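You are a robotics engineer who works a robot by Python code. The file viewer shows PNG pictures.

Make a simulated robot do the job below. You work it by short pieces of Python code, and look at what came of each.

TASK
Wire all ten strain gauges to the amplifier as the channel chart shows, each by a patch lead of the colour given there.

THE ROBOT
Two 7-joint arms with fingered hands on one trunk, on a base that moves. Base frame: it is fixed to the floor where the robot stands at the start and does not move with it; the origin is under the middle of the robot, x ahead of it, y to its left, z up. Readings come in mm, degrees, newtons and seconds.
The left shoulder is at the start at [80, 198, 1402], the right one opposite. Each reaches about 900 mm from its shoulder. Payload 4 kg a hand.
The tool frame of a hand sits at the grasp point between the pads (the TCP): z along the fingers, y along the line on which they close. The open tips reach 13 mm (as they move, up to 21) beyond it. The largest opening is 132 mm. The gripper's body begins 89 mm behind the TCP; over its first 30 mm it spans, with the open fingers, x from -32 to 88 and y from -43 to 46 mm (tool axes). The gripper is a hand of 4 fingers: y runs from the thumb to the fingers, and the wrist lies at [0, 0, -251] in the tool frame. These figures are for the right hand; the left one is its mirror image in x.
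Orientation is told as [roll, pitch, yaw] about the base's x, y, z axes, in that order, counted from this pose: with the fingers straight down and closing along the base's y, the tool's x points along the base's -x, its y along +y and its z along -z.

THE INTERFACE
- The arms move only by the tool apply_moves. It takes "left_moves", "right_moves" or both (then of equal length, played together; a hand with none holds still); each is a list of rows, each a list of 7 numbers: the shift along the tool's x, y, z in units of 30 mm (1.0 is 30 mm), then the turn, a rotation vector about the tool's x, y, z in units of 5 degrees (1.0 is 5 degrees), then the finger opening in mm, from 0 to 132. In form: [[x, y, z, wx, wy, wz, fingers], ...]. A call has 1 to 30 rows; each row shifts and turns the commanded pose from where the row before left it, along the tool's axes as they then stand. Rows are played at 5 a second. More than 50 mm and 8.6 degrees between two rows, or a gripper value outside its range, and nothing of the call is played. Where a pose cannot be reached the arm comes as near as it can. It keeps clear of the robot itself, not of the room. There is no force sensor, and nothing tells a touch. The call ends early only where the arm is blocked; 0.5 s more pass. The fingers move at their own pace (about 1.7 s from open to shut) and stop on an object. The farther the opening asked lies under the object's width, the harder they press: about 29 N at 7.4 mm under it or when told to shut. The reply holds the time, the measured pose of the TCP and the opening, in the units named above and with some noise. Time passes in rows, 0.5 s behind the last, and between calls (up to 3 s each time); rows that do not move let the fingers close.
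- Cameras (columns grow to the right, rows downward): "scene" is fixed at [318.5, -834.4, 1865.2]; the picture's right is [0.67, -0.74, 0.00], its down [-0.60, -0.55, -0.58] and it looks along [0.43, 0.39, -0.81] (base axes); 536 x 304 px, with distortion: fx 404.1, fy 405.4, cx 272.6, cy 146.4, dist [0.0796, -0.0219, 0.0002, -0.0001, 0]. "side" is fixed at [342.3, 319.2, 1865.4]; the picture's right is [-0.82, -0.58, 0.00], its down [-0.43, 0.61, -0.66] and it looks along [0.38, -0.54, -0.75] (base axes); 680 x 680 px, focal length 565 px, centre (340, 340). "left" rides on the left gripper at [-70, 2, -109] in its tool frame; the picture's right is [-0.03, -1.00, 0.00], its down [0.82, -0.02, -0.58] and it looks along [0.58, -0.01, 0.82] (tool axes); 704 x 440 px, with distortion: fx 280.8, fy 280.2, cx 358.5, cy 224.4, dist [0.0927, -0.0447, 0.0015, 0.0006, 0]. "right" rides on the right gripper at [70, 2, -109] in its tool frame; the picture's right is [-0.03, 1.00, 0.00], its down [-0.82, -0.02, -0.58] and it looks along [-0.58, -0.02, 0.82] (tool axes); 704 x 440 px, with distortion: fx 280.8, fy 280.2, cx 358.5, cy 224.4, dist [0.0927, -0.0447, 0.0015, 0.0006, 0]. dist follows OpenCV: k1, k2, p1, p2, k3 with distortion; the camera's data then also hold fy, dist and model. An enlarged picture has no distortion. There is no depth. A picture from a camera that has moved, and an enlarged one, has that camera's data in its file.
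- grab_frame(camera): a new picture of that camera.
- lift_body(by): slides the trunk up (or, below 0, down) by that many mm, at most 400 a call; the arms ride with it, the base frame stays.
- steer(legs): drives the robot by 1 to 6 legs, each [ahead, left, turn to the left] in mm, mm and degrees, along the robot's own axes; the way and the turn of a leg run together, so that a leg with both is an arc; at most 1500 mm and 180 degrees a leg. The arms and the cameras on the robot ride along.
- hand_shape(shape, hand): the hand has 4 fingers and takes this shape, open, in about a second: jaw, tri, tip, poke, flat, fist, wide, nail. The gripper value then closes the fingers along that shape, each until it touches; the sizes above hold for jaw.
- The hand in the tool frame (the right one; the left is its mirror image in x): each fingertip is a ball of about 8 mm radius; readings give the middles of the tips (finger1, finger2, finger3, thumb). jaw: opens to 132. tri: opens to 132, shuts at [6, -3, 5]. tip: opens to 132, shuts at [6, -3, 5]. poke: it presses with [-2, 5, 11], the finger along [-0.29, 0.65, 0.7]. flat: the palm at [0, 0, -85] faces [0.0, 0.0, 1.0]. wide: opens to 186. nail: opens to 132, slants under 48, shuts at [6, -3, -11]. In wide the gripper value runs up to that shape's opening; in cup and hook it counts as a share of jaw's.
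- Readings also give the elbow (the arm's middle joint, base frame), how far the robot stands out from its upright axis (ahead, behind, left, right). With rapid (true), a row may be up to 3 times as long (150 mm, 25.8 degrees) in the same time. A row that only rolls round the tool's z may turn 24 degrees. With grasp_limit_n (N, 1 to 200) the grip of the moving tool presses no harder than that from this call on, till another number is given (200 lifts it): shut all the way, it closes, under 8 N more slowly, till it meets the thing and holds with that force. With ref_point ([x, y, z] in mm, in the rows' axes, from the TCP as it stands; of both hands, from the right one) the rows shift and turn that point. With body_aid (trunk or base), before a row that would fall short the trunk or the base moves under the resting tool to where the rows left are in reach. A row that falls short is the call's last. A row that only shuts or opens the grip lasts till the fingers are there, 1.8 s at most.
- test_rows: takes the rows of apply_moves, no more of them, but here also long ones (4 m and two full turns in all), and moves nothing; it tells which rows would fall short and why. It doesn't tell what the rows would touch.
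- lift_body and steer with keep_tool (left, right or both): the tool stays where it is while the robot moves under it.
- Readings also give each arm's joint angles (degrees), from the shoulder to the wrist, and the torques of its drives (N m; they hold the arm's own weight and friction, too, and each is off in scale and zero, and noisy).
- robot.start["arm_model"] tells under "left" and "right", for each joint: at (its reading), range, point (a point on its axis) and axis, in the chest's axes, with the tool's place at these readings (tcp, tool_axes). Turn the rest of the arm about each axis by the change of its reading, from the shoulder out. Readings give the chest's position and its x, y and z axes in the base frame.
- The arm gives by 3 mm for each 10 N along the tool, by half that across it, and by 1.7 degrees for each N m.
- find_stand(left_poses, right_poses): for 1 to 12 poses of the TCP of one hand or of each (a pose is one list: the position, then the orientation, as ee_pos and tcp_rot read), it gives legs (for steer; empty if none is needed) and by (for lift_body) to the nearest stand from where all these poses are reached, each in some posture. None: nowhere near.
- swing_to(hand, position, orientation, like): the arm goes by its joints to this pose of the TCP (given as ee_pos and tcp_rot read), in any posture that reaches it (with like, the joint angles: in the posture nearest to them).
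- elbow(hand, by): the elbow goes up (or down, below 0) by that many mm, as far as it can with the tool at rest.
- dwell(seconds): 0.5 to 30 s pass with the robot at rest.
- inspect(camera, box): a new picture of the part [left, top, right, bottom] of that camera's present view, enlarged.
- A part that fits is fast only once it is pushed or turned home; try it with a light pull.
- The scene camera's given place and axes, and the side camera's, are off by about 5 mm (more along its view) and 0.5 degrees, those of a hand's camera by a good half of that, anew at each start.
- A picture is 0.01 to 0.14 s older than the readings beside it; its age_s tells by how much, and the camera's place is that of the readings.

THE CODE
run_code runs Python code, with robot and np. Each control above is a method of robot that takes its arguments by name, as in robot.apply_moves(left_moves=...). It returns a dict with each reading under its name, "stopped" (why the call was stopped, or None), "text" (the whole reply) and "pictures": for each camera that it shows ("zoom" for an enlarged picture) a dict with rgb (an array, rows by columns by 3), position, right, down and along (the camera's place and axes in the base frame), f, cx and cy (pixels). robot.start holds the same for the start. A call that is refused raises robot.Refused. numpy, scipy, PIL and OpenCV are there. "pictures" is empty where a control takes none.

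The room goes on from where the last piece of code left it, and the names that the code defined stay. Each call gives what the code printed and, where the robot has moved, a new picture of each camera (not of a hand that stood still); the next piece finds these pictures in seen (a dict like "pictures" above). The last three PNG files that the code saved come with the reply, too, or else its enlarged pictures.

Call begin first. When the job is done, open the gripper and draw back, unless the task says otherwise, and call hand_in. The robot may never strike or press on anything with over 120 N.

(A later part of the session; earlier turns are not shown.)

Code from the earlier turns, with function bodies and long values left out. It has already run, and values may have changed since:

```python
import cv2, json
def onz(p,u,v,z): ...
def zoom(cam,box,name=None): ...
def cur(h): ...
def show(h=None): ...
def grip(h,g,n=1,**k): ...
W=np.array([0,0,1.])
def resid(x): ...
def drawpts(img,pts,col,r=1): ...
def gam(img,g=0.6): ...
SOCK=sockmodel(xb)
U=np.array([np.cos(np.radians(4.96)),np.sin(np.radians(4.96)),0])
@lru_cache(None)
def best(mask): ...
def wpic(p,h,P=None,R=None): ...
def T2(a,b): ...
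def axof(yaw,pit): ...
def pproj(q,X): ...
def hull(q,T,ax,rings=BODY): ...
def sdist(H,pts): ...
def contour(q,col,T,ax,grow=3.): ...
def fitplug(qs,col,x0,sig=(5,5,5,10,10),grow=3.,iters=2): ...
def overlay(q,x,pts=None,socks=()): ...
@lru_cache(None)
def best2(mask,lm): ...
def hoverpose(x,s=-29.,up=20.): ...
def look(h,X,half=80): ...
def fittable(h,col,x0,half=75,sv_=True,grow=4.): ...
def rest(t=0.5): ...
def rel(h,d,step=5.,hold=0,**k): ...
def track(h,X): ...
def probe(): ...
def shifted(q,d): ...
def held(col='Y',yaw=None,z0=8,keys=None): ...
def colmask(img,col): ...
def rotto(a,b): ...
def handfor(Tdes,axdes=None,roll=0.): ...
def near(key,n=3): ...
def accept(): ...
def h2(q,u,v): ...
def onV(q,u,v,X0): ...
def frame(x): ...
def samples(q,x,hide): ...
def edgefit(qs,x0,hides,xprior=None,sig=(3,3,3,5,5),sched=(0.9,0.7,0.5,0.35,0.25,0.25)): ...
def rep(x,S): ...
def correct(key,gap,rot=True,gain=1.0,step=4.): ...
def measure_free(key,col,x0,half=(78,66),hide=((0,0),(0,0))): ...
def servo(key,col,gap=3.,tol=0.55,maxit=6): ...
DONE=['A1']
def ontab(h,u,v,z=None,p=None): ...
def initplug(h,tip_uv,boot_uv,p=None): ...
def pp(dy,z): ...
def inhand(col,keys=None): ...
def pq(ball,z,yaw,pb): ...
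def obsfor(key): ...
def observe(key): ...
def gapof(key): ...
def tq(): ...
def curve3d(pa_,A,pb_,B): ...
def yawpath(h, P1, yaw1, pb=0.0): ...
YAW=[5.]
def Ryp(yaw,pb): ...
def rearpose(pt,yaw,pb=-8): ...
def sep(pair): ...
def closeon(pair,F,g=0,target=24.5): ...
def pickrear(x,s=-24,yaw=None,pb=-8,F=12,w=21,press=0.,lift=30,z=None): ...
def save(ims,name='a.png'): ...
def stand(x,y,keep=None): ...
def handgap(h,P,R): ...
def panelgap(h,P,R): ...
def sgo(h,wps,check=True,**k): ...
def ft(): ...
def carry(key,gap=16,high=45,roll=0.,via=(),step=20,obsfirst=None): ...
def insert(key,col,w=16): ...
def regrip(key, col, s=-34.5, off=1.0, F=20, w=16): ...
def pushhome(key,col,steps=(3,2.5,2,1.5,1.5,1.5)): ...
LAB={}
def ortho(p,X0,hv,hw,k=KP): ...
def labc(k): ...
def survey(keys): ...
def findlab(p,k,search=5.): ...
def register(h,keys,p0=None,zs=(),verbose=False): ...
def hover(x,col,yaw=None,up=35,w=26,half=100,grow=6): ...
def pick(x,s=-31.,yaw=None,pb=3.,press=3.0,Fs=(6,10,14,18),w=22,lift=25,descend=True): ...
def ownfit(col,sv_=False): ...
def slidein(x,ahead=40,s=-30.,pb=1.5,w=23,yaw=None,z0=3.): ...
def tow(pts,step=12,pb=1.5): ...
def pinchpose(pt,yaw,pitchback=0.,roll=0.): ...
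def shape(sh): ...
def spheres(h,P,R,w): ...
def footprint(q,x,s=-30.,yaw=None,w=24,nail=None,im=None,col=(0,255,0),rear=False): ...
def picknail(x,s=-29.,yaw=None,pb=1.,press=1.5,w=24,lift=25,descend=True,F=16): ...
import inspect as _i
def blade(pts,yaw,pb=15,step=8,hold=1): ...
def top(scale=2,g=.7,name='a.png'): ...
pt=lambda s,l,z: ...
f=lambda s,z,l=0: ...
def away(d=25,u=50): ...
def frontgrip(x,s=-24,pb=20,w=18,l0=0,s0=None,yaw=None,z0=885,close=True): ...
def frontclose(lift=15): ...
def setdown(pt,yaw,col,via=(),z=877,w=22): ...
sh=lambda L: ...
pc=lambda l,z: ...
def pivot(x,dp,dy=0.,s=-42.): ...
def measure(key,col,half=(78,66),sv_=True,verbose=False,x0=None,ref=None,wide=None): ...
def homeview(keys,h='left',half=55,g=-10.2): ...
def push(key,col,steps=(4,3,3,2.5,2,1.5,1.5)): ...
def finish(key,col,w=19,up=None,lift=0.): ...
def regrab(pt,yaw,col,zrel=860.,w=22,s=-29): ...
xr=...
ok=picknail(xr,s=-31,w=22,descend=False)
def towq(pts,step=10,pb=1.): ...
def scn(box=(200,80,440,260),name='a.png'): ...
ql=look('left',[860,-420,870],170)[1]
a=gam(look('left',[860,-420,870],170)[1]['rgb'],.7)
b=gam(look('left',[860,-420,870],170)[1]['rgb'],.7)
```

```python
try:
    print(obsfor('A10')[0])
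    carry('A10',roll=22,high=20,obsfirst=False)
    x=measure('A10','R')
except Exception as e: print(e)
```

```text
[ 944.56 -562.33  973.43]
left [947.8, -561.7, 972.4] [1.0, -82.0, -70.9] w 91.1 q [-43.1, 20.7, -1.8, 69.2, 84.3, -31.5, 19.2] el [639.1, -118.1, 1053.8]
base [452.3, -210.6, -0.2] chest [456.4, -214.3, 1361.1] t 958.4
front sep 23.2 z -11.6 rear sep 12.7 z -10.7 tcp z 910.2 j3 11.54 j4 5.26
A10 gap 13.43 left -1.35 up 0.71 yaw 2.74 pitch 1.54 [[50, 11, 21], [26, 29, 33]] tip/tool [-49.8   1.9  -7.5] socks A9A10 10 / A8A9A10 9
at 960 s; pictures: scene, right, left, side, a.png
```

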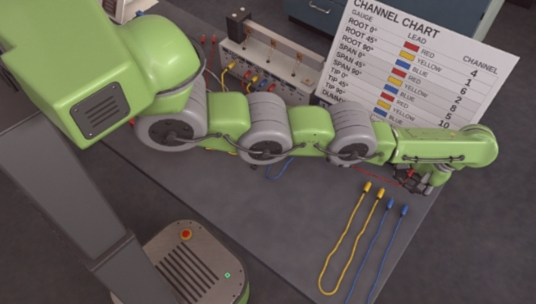

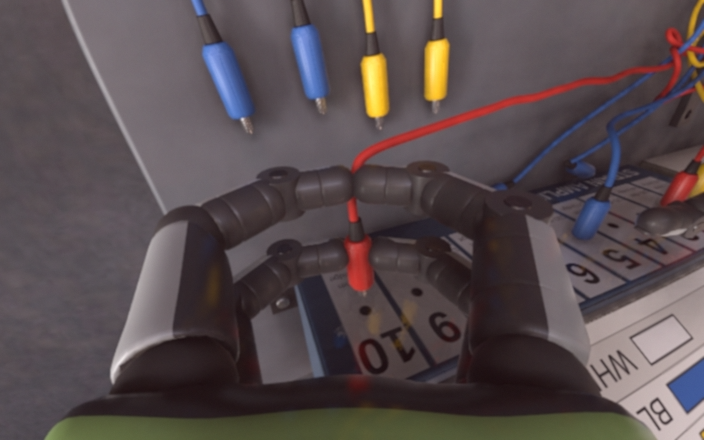

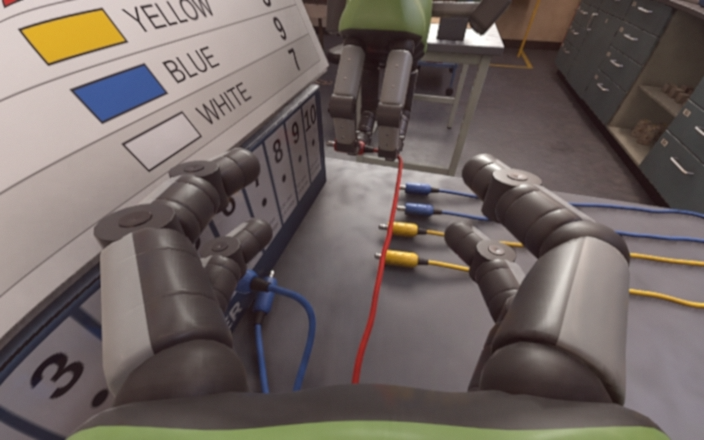

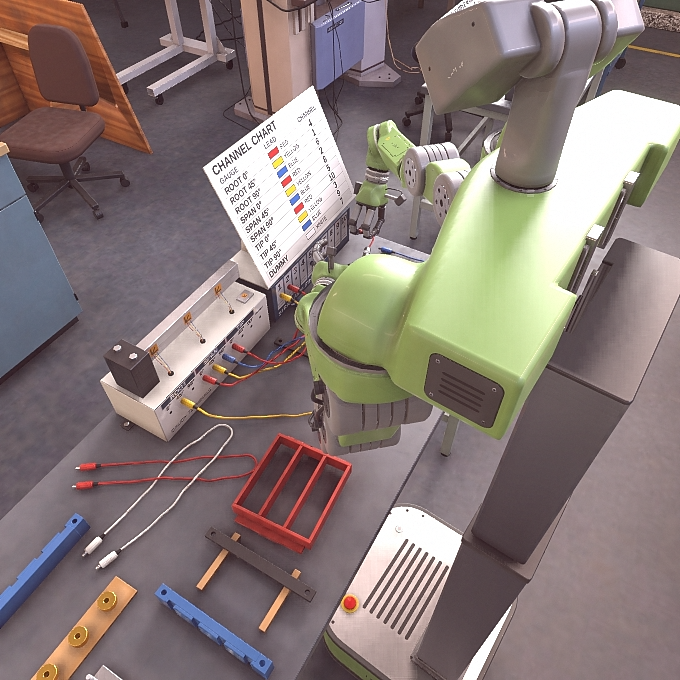

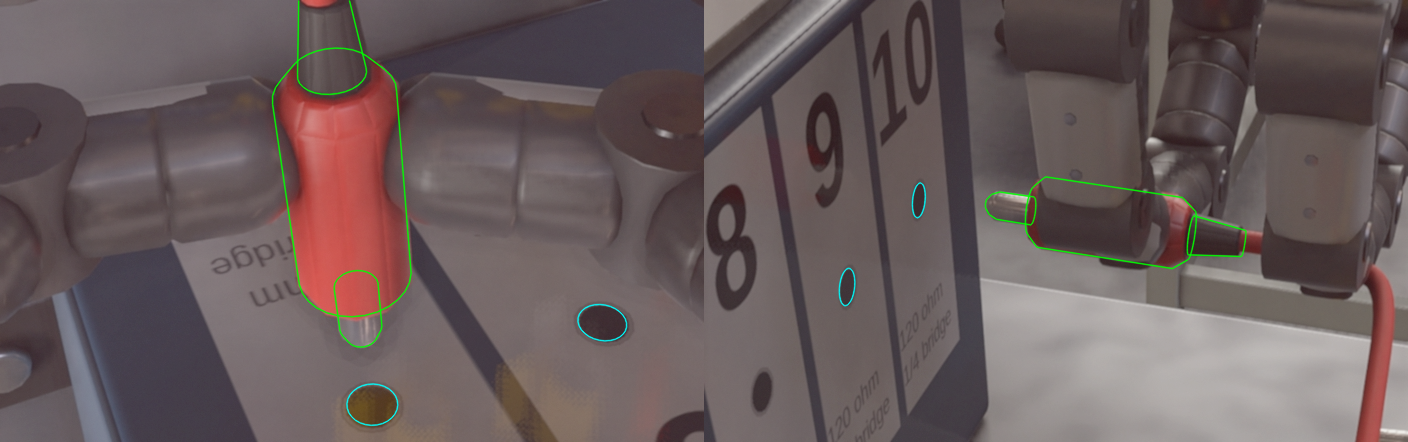

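```python
print(insert('A10','R',w=22));print(DONE)
print(list(LAB.keys()));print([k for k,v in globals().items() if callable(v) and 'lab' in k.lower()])
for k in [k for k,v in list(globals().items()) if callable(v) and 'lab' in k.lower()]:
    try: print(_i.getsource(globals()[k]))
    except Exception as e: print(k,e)
```

```text
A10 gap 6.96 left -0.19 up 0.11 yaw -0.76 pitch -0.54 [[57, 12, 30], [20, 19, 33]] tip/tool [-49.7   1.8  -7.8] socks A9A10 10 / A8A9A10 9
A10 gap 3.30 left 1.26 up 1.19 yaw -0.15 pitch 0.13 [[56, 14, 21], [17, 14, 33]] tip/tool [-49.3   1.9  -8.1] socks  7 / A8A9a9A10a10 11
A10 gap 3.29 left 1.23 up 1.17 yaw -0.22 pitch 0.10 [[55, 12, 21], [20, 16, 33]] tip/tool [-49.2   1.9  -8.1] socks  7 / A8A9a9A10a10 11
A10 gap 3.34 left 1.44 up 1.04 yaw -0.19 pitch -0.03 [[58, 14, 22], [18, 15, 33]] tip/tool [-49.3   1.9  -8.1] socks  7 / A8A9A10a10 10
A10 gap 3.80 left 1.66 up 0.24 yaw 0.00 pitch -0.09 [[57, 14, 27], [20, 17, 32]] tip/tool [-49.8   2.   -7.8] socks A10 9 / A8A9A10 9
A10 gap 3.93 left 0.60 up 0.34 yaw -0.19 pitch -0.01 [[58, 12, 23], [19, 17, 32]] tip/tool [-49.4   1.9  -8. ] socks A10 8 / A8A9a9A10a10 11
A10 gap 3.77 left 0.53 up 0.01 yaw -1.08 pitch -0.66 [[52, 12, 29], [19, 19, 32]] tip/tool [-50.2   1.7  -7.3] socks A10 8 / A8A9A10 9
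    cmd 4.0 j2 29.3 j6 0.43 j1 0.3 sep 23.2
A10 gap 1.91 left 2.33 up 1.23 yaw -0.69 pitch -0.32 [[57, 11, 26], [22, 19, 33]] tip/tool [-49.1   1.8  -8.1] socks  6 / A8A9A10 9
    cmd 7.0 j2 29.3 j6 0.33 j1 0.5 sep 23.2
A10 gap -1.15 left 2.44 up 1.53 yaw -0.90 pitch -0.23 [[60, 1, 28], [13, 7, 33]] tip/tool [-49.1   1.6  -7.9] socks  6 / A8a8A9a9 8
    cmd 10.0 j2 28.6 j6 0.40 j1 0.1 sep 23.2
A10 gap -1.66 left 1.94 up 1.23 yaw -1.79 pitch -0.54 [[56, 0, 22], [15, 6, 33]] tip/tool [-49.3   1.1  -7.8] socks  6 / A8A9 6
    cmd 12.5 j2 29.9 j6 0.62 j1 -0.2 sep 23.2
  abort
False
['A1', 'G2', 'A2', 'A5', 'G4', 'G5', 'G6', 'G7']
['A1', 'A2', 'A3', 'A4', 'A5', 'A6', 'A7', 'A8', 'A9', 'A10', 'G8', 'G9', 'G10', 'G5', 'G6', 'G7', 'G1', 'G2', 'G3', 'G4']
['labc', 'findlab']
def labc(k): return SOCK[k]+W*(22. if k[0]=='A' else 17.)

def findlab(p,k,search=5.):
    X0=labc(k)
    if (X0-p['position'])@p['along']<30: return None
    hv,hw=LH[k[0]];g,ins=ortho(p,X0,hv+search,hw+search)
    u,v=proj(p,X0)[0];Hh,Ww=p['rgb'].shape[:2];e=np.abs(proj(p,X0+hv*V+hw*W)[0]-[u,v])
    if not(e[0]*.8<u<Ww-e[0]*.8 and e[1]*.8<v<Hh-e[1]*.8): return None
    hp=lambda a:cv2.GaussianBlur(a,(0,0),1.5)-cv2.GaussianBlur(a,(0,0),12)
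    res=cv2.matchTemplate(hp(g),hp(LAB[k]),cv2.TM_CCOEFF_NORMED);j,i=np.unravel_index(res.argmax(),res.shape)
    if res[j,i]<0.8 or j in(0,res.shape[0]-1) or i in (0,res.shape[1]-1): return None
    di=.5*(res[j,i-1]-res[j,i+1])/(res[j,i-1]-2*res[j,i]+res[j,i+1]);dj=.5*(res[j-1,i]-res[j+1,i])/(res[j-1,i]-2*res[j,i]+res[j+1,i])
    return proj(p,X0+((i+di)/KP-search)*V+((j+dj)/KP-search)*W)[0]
at 970 s; pictures: scene, right, side, a.png
```

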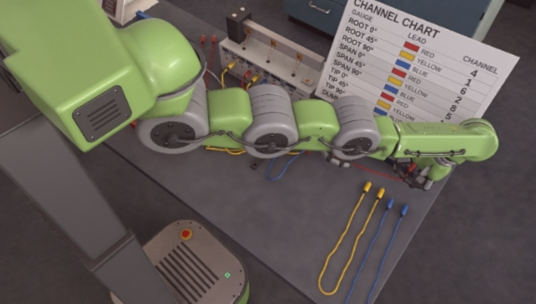

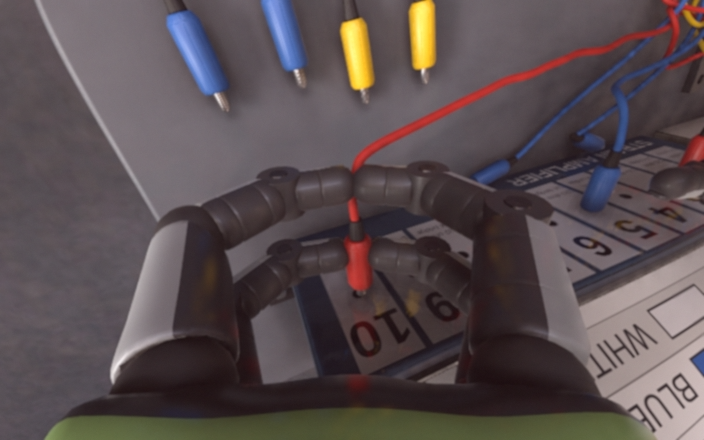

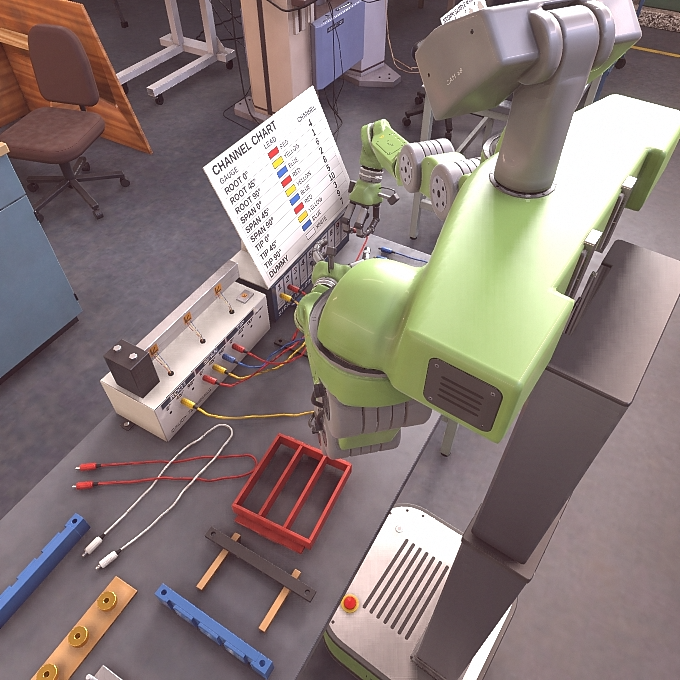

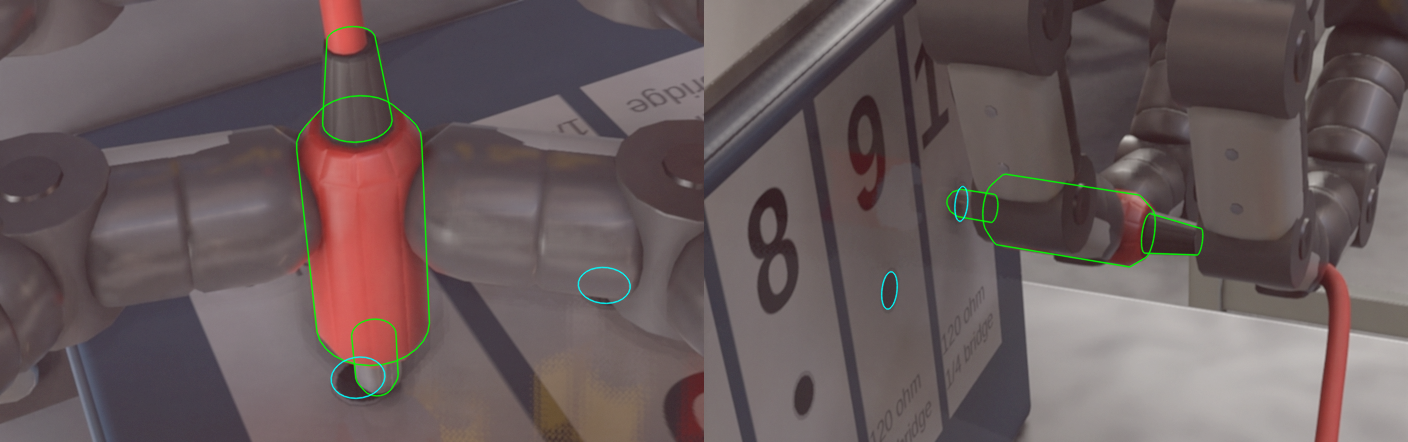

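```python
rel('right',-22*U,step=5,hold=2);show('right')
P,R=cur('left');sgo('left',[(P-20*U+12*W,R)],step=10,hold=0)
stand(447,-370,keep='both');show()
observe('A10')
sgo('right',[handfor(SOCK['A10']-16*U,roll=22)],step=8,hold=2)
x=measure('A10','R')
```

```text
right [978.0, -702.1, 913.1] [22.2, 2.1, 2.0] w 0.7 q [39.8, 51.5, 6.1, 31.4, 146.6, 132.8, 1.4] el [756.3, -599.1, 1190.7]
base [452.3, -210.6, -0.2] chest [455.2, -215.2, 1355.4] t 971.3
base [446.2, -375.6, -0.1]
left [928.6, -562.7, 985.4] [0.6, -81.9, -70.7] w 91.1 q [-25.6, -2.5, 6.8, 92.7, 86.2, -54.2, 31.9] el [563.5, -194.9, 1021.7]
right [978.4, -703.4, 912.6] [22.1, 2.3, 2.0] w 0.7 q [25.7, 22.4, 23.4, 58.8, 134.2, 155.3, 3.3] el [714.3, -664.6, 1106.1]
base [446.2, -375.6, -0.1] chest [450.8, -375.4, 1352.0] t 976.3
left [943.8, -562.8, 974.2] [0.9, -82.0, -71.0] w 91.1 q [-24.5, 0.6, 5.4, 88.7, 88.9, -54.7, 28.5] el [578.9, -199.6, 1020.2]
base [446.2, -375.5, -0.1] chest [448.9, -375.6, 1352.2] t 977.3
A10 gap 14.55 left -3.57 up 0.12 yaw -1.05 pitch -1.56 [[56, 11, 25], [26, 23, 34]] tip/tool [-49.9   1.3  -6.9] socks A9A10 10 / A8A9a9A10a10 11
at 979 s; pictures: scene, right, left, side, a.png
```

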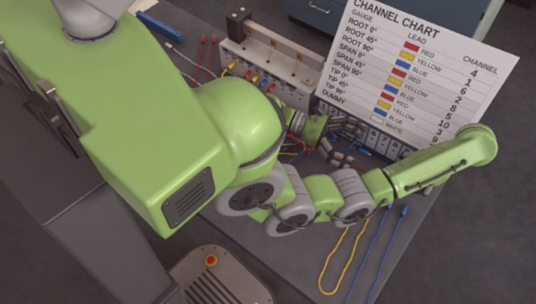

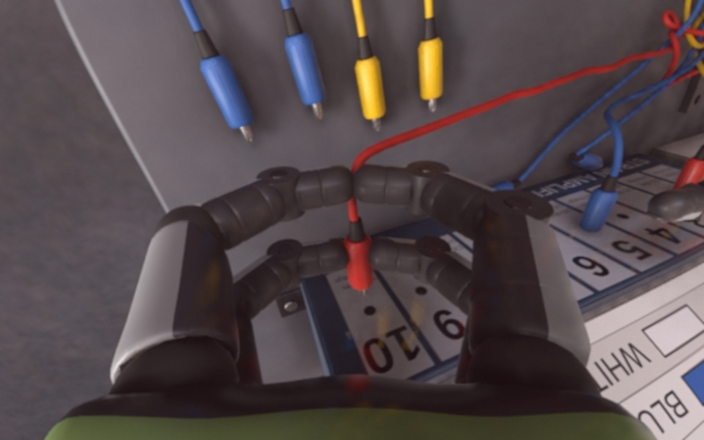

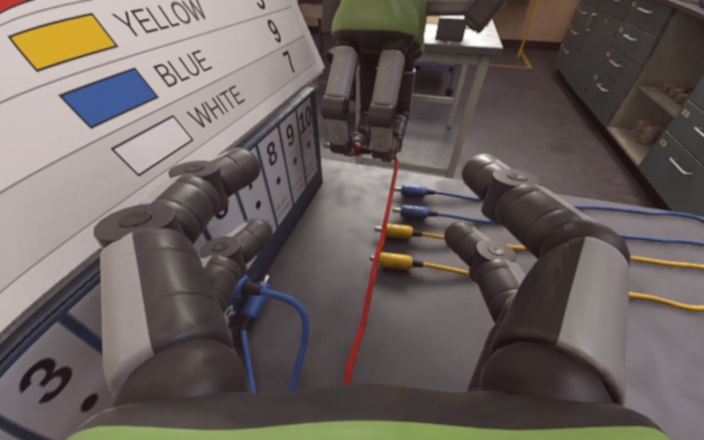

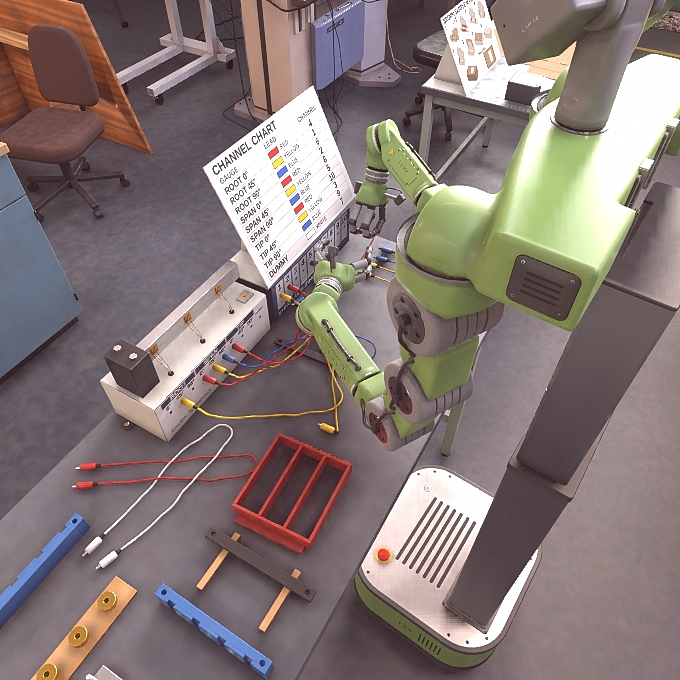

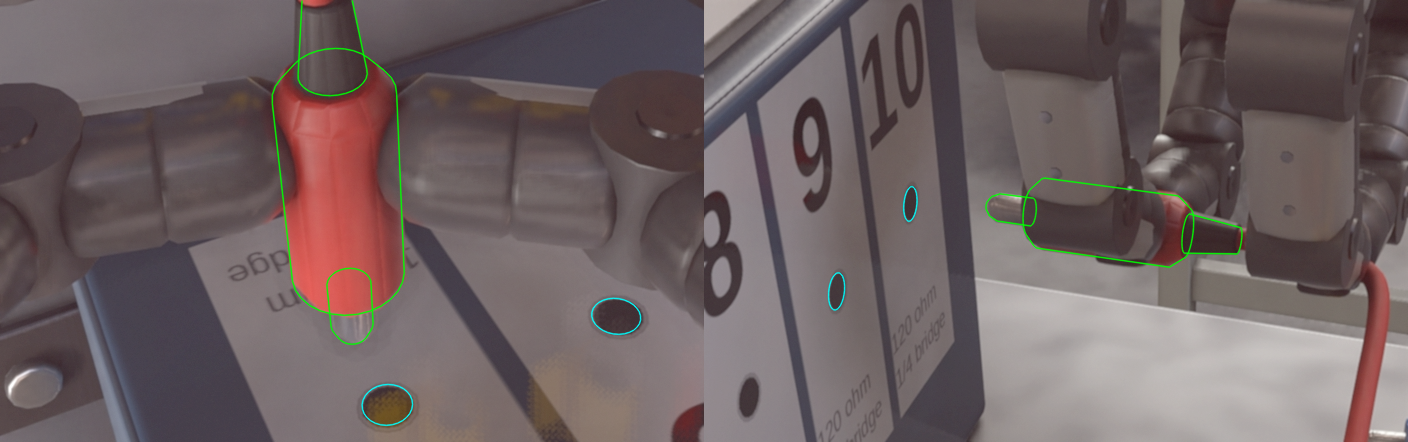

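```python
print(insert('A10','R',w=22));print(DONE)
```

```text
A10 gap 6.93 left 1.20 up -1.12 yaw 0.24 pitch -0.22 [[54, 12, 28], [28, 18, 32]] tip/tool [-50.1   1.5  -6.7] socks A9A10 10 / A8A9a9A10a10 12
A10 gap 4.18 left 0.90 up -0.18 yaw 0.25 pitch 0.04 [[55, 12, 29], [22, 14, 33]] tip/tool [-49.7   1.5  -7.1] socks A10 9 / A8A9a9A10a10 10
A10 gap 2.59 left -0.30 up -0.28 yaw 0.24 pitch 0.19 [[54, 11, 30], [20, 16, 33]] tip/tool [-49.3   1.5  -7.4] socks  6 / A8A9a9A10a10 10
A10 gap -2.38 left -0.07 up 0.97 yaw -0.21 pitch 0.88 [[55, 1, 25], [18, 1, 32]] tip/tool [-49.2   1.3  -7.6] socks  5 / A8a8A9a9 7
    cmd 4.0 j2 24.7 j6 0.09 j1 -0.4 sep 23.2
A10 gap -4.21 left -0.02 up 0.81 yaw 0.58 pitch 0.61 [[56, 0, 26], [18, 0, 33]] tip/tool [-48.7   1.7  -7.7] socks  5 / A8a8A9a9 7
    cmd 7.0 j2 26.5 j6 0.01 j1 -0.3 sep 23.2
A10 gap -5.99 left 0.03 up 0.80 yaw 0.86 pitch 1.14 [[57, 0, 21], [15, 0, 31]] tip/tool [-48.4   1.9  -7.8] socks  4 / A8a8A9a9 7
    cmd 10.0 j2 29.1 j6 -0.08 j1 -1.3 sep 23.2
A10 gap -8.56 left 0.13 up 0.86 yaw 0.53 pitch 1.03 [[57, 0, 20], [17, 0, 31]] tip/tool [-48.6   1.8  -8. ] socks  4 / A8a8A9a9 7
    cmd 12.5 j2 28.3 j6 -0.31 j1 -0.9 sep 23.2
A10 gap -9.95 left 0.11 up 0.84 yaw 0.48 pitch 1.99 [[57, 0, 26], [13, 0, 28]] tip/tool [-48.7   2.1  -8.4] socks  5 / A8a8A9a9 7
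    cmd 14.5 j2 29.3 j6 -0.61 j1 -0.2 sep 23.2
A10 gap -9.91 left 0.06 up 1.27 yaw 0.44 pitch 0.97 [[53, 0, 24], [19, 0, 32]] tip/tool [-49.    1.8  -8. ] socks  4 / A8a8A9a9 7
   pull j6 0.3
   seat j6 -0.76
A10 gap -9.83 left -0.15 up 1.04 yaw -0.90 pitch 1.03 | gap -9.56 left 0.00 up 1.08 yaw -0.81 pitch 1.29 [[103, 0, 32], [92, 0, 34]]
True
['A1', 'G2', 'A2', 'A5', 'G4', 'G5', 'G6', 'G7', 'A10']
at 992 s; pictures: scene, right, side, a.png
```

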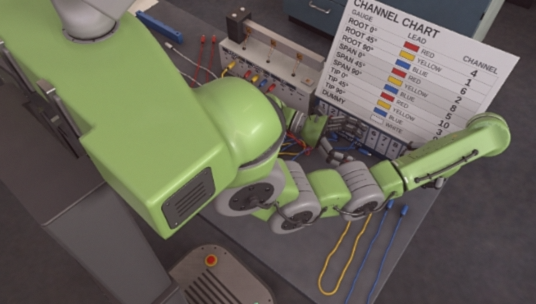

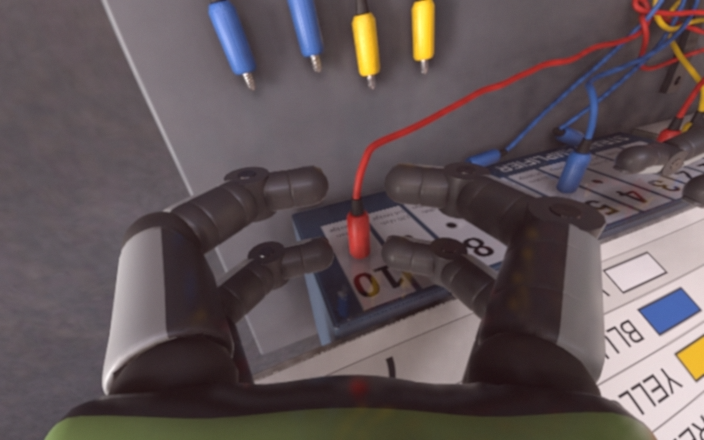

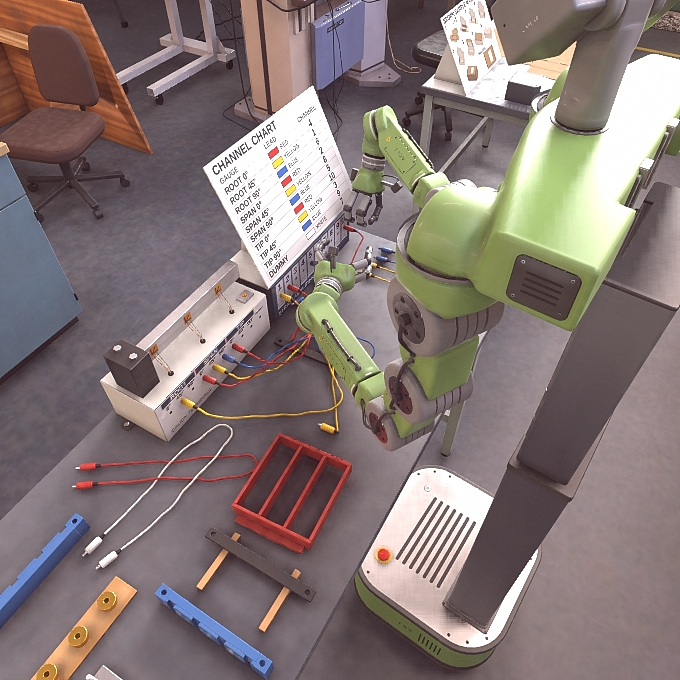

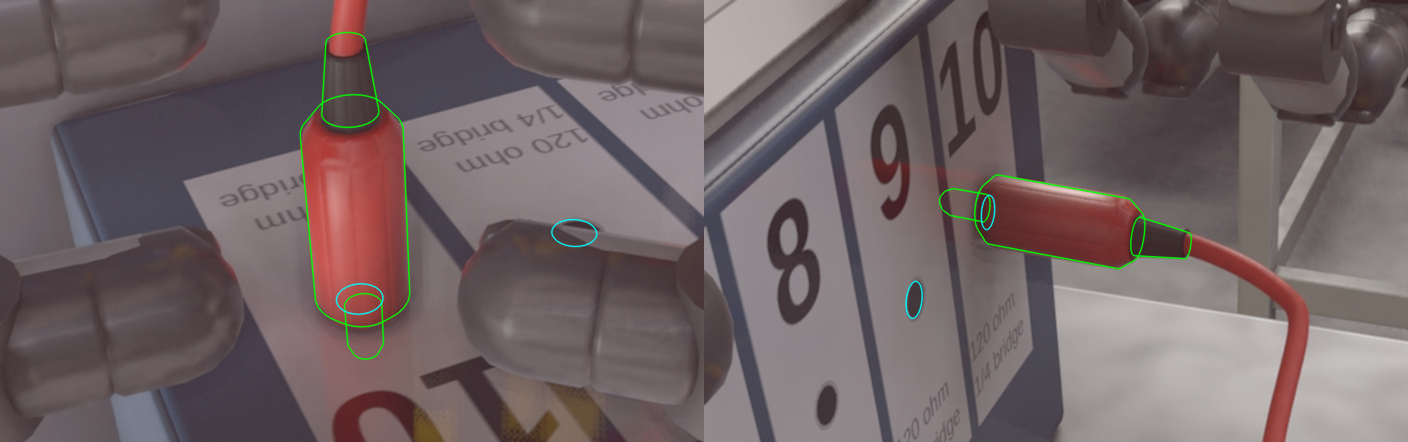

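```python
away();observe('G7')
sgo('right',[pinchpose([950,-600,1000],0,0),pinchpose([915,-440,985],5,5)],g=100,step=30,astep=8,hold=3);YAW[0]=5
q=top();z_=look('right',[900,-420,870],130)[1];save([cv2.resize(gam(z_['rgb'],.7),None,fx=2,fy=2,interpolation=cv2.INTER_CUBIC)],'b.png')
```

```text
left [900.8, -73.4, 969.5] [-1.0, -80.2, -62.9] w 91.1 q [51.3, 10.9, 5.3, 75.9, 145.3, -153.9, 62.8] el [599.3, -90.6, 1037.6]
base [446.2, -375.5, -0.1] chest [450.3, -372.7, 1355.1] t 998.2
at 1002 s; pictures: scene, right, left, side, a.png, b.png
```

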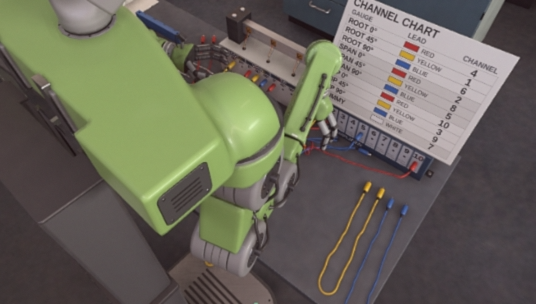

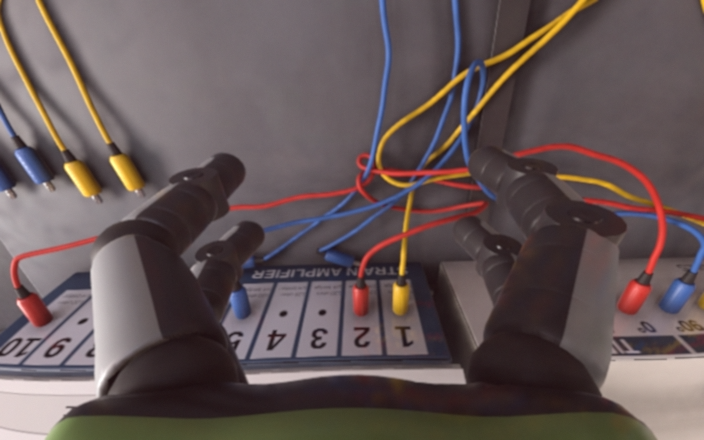

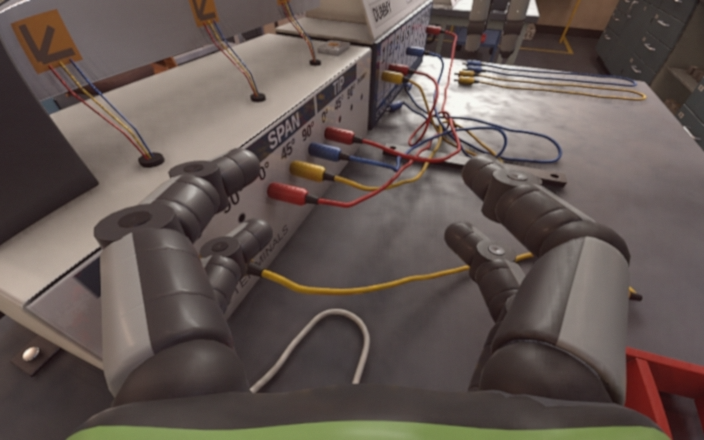

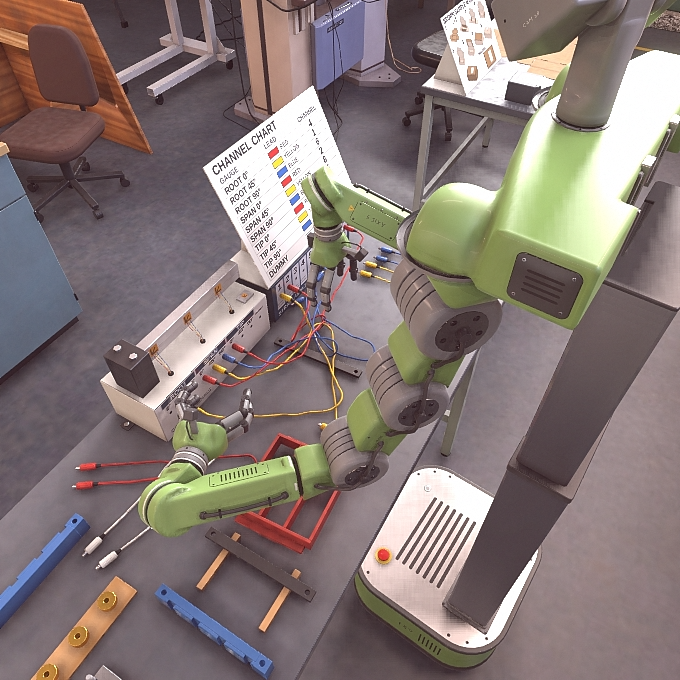

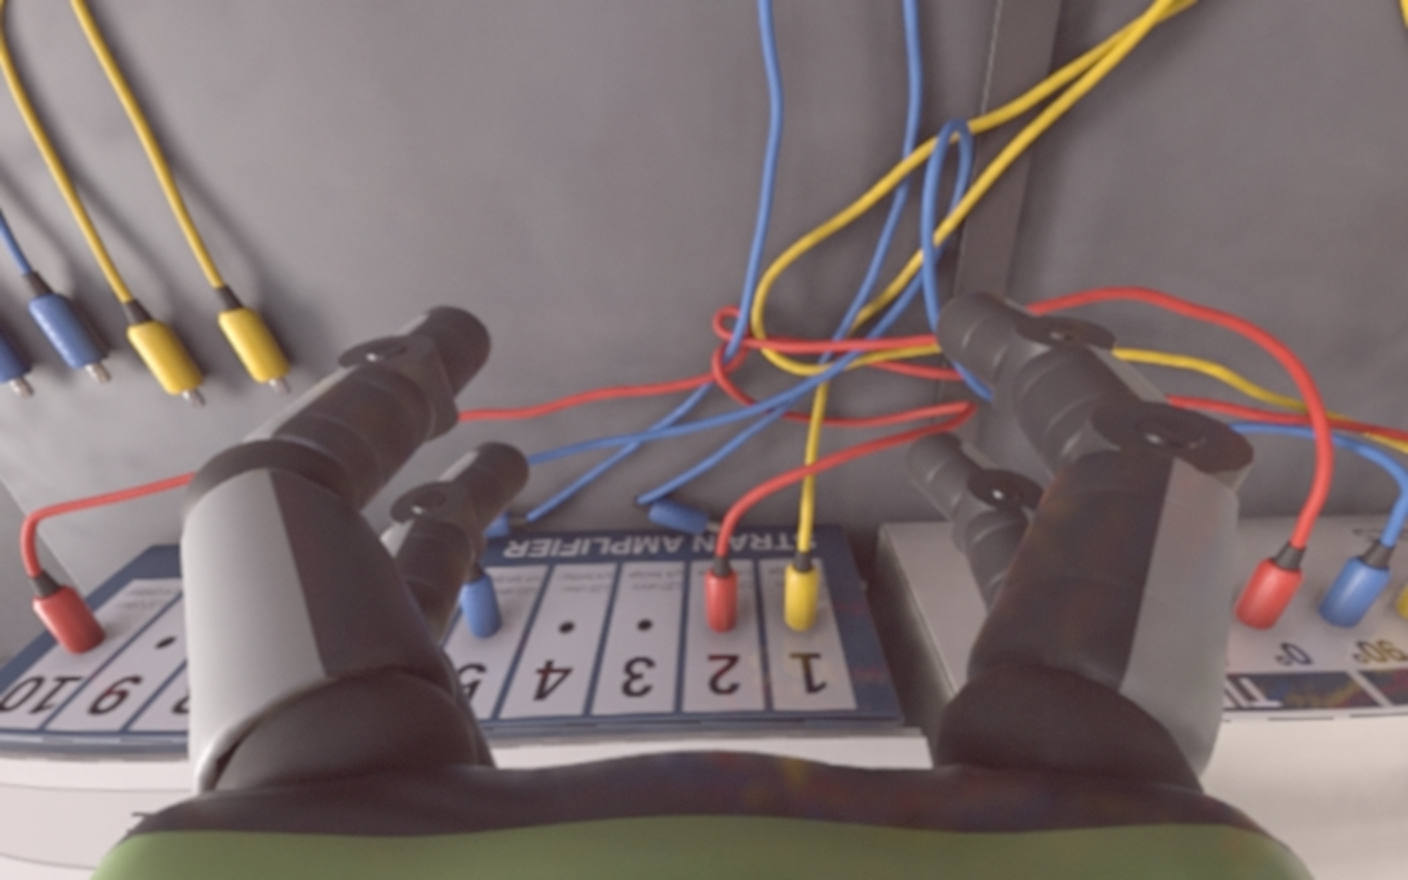

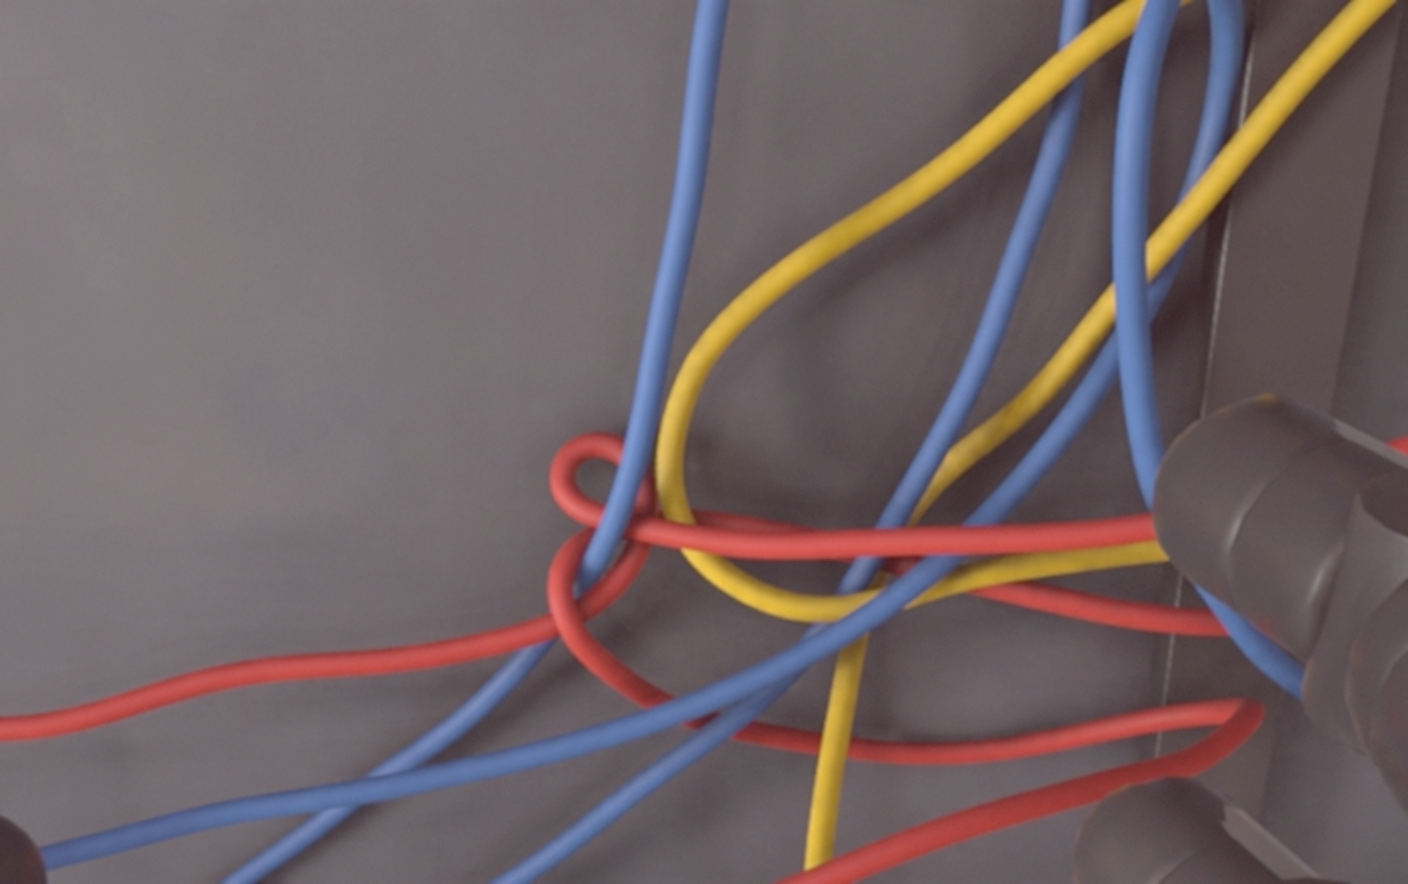

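```python
shape('jaw')
sgo('right',[pinchpose([950,-470,965],-20,0)],g=70,step=20,astep=8,hold=3);YAW[0]=-20
qa=look('right',[975,-495,865],150)[1]
sgo('right',[pinchpose([930,-530,965],10,0)],g=70,step=20,astep=8,hold=3);YAW[0]=10
qb=look('right',[975,-495,865],150)[1]
save([gam(qa['rgb'],.7),gam(qb['rgb'],.7)])
```

```text
at 1006 s; pictures: scene, right, side, a.png
```

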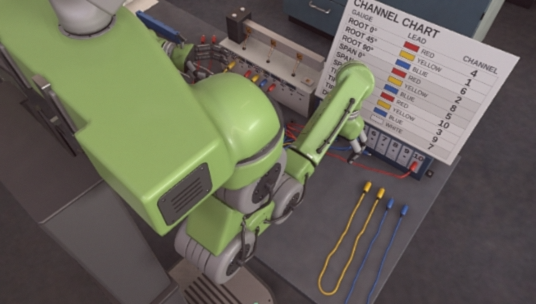

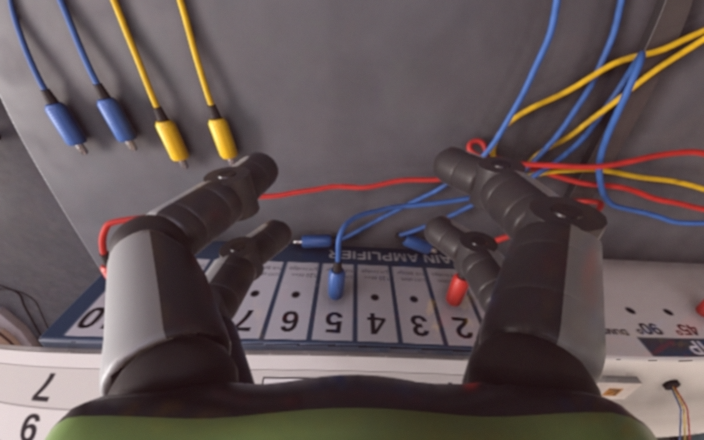

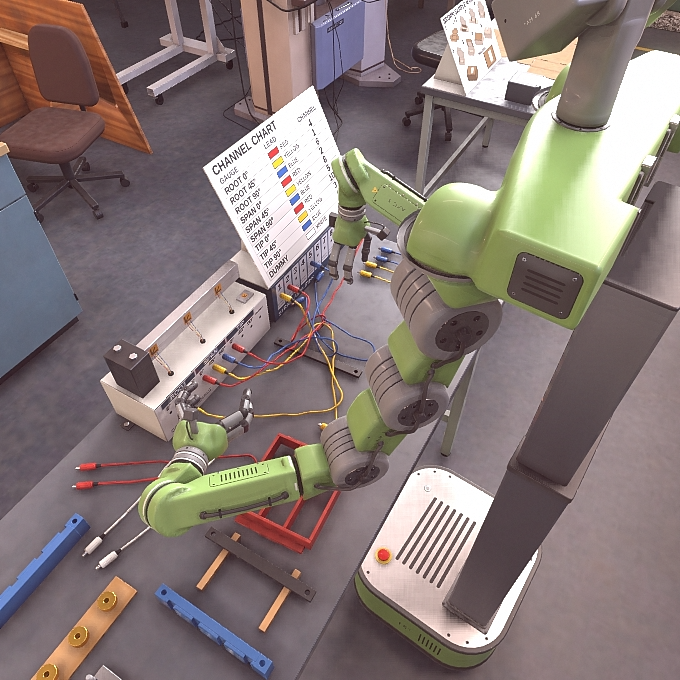

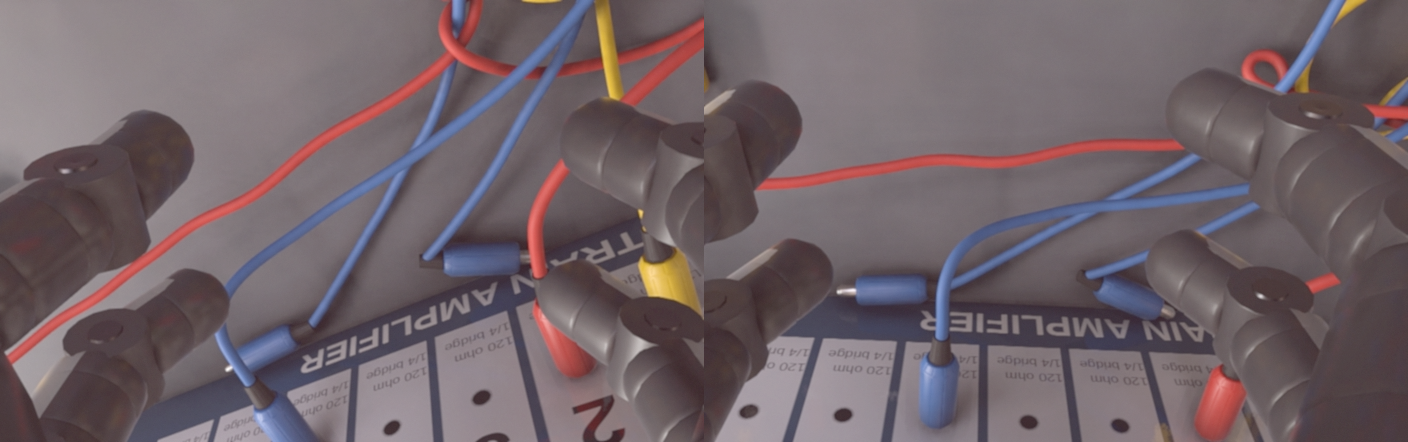

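```python
print('B1r');curve3d(qa,[(315,322),(345,272),(375,222),(400,178),(428,130),(447,78)],qb,sh([(950,287),(1000,260),(1060,228),(1120,196),(1195,160)]))
print('B1l');curve3d(qa,[(432,255),(470,205),(505,155),(535,100)],qb,sh([(1090,274),(1140,258),(1205,232),(1255,207)]))
print('B0');curve3d(qa,[(232,290),(260,258),(300,230),(360,190),(420,150),(480,108)],qb,sh([(943,335),(946,280),(968,243),(1010,222),(1080,208),(1160,202),(1245,190)]))
print('R1');curve3d(qa,[(120,278),(200,222),(260,190),(320,142),(390,102),(435,70)],qb,sh([(765,185),(850,177),(930,160),(1000,163),(1080,148),(1180,146)]))
print(onz(qa,228,370,855),onz(qa,313,328,855),onz(qa,425,262,855),onz(qa,530,258,855))
```

```text
B1r
(315, 322) [1021. -532.  855.] 0.0
(345, 272) [1004. -511.  852.] 0.3
(375, 222) [ 987. -491.  851.] 0.1
(400, 178) [ 972. -474.  851.] 0.3
(428, 130) [ 957. -458.  852.] 0.2
(447, 78) [ 945. -446.  852.] 6.2
B1l
(432, 255) [1008. -474.  853.] 0.5
(470, 205) [ 989. -453.  858.] 0.1
(505, 155) [ 972. -435.  862.] 0.1
(535, 100) [ 959. -420.  859.] 3.4
B0
(232, 290) [ 966. -532.  903.] 0.0
(260, 258) [ 963. -521.  895.] 0.0
(300, 230) [ 962. -507.  885.] 0.2
(360, 190) [ 959. -484.  878.] 0.0
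(420, 150) [ 952. -460.  879.] 0.0
(480, 108) [ 947. -438.  876.] 0.1
R1
(120, 278) [ 957. -576.  885.] 0.2
(200, 222) [ 952. -544.  872.] 0.1
(260, 190) [ 949. -518.  872.] 0.2
(320, 142) [ 942. -492.  868.] 0.2
(390, 102) [ 937. -465.  868.] 0.2
(435, 70) [ 945. -450.  842.] 6.8
[1032.26 -581.54  855.  ] [1023.94 -534.67  855.  ] [1009.19 -477.59  855.  ] [1022.75 -437.46  855.  ]
at 1006 s; pictures: none, as the robot has not moved
```

```python
sgo('right',[pinchpose([890,-480,985],5,0)],step=20,hold=0);shape('nail');grip('right',44,1)
stand(290,-290,keep='both');show()
sgo('right',[pinchpose([810,-425,945],5,5)],g=44,step=20,astep=8,hold=3);YAW[0]=5
qa=look('right',[815,-410,860],220)[1];ql=look('left',[815,-410,860],90)[1]
save([gam(qa['rgb'],.7),gam(ql['rgb'],.7)])
```

```text
base [290.4, -287.1, -0.2]
left [900.1, -72.4, 970.4] [-1.3, -80.2, -62.8] w 91.1 q [30.1, 27.6, -2.8, 61.1, 117.5, -114.0, 32.9] el [527.8, -2.4, 1069.4]
right [871.1, -481.2, 990.1] [0.0, -0.1, 4.9] w 41.9 q [-0.6, 9.4, 63.2, 36.5, 126.2, 139.8, 31.7] el [564.9, -486.9, 1177.6]
base [290.4, -287.1, -0.2] chest [294.4, -287.3, 1359.1] t 1015.1
at 1017 s; pictures: scene, right, side, a.png
```

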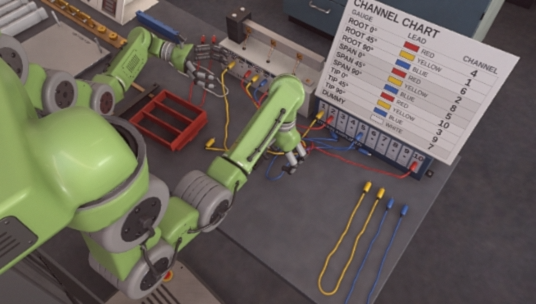

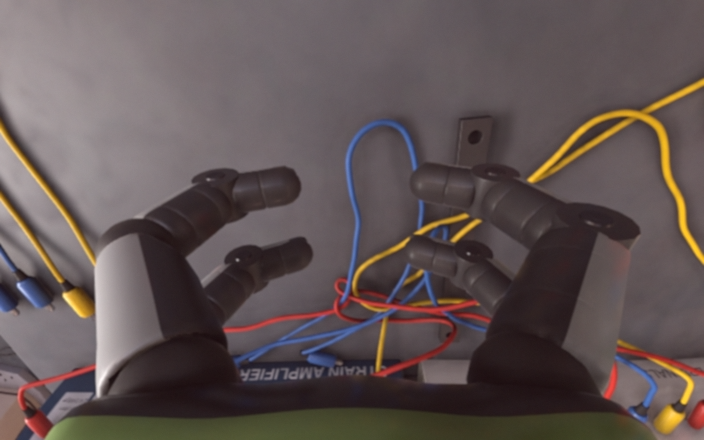

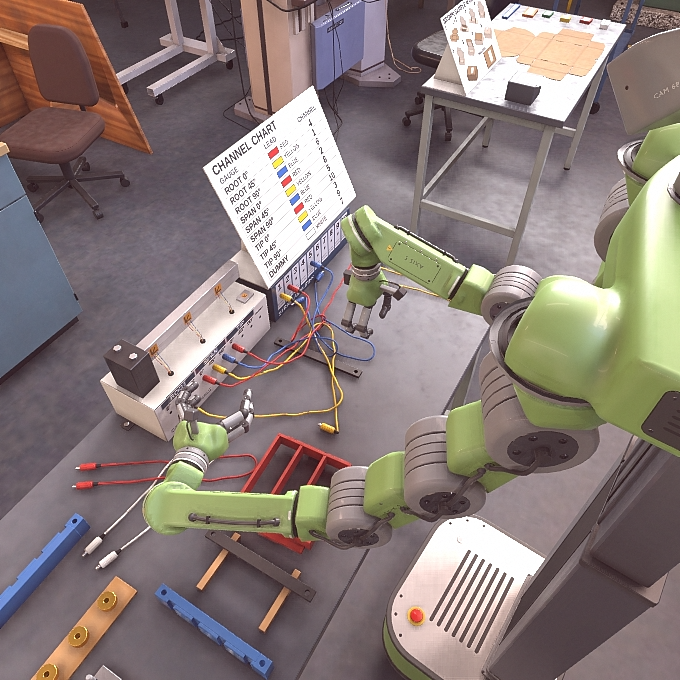

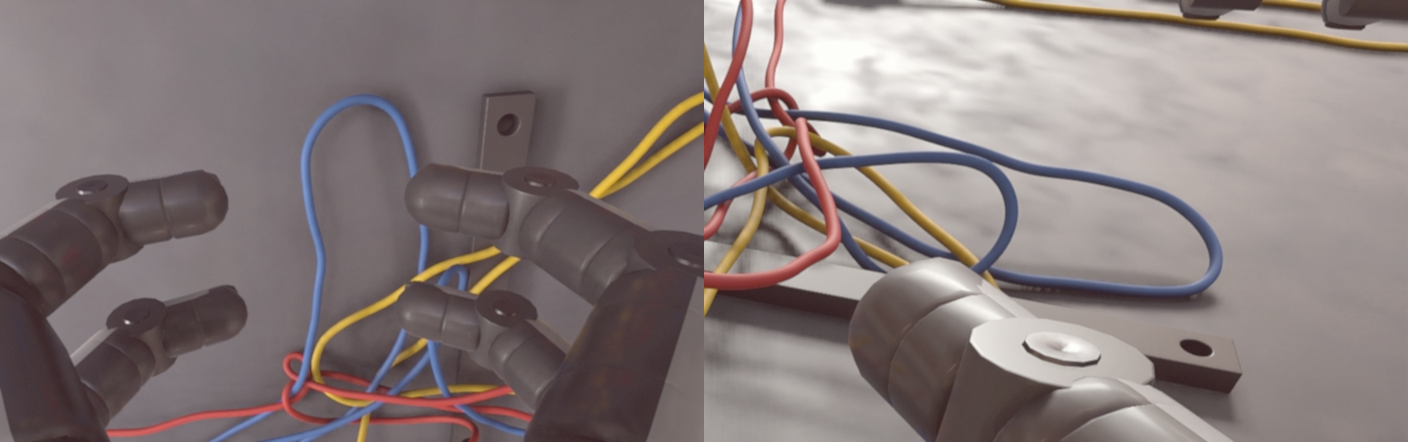

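```python
curve3d(qa,[(330,110),(311,140),(306,180),(313,220),(320,260),(316,310),(310,350)],ql,sh([(800,114),(880,122),(950,143),(1020,165),(1080,177),(1140,189),(1185,212),(1210,240),(1216,268),(1200,289)]))
print(onz(qa,508,125,856.4))
```

```text
(330, 110) [ 768. -425.  859.] 0.1
(311, 140) [ 779. -432.  864.] 0.3
(306, 180) [ 795. -433.  868.] 0.3
(313, 220) [ 813. -429.  869.] 0.2
(320, 260) [ 832. -425.  870.] 0.2
(316, 310) [ 859. -426.  872.] 0.3
(310, 350) [ 883. -428.  873.] 0.0
[ 770.35 -349.22  856.4 ]
at 1017 s; pictures: none, as the robot has not moved
```

```python
pc=lambda z:pinchpose([826,-427,z],8,0)
sgo('right',[pc(915)],g=18,step=10,hold=4,grasp_limit_n=200);YAW[0]=8
sgo('right',[pc(872)],step=6,hold=2);a=gam(zoom('right',[150,50,570,320])['rgb'],.7)
grip('right',0,2,grasp_limit_n=5);rest(1.2);print(ft(),tq())
towq([(796,-432,878,8),(766,-438,880,8),(736,-444,880,8)],step=6,pb=0)
ql=look('left',[900,-430,870],100)[1];qr=look('right',[920,-440,870],120)[1]
save([a,gam(ql['rgb'],.7)]);scn(name='b.png')
```

```text
front sep 15.1 z -8.5 rear sep 13.9 z -9.7 tcp z 859.8 j3 11.01 j4 5.52 [0.26, 15.99, 11.01, 5.52, 0.03, 0.02, 0.04]
(796, -432, 878, 8) sep 15.1/13.9 [0.25, 13.99, 10.16, 4.74, 0.01, 0.13, -0.09]
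Traceback (most recent call last):
  File "code177", line 5, in <module>
    towq([(796,-432,878,8),(766,-438,880,8),(736,-444,880,8)],step=6,pb=0)
    ~~~~^^^^^^^^^^^^^^^^^^^^^^^^^^^^^^^^^^^^^^^^^^^^^^^^^^^^^^^^^^^^^^^^^^
  File "code165", line 6, in towq
    if sep('front')<17: raise RuntimeError('grip lost')
                        ^^^^^^^^^^^^^^^^^^^^^^^^^^^^^^^
RuntimeError: grip lost
at 1026 s; pictures: scene, right, side, 2011_zoom.png
```

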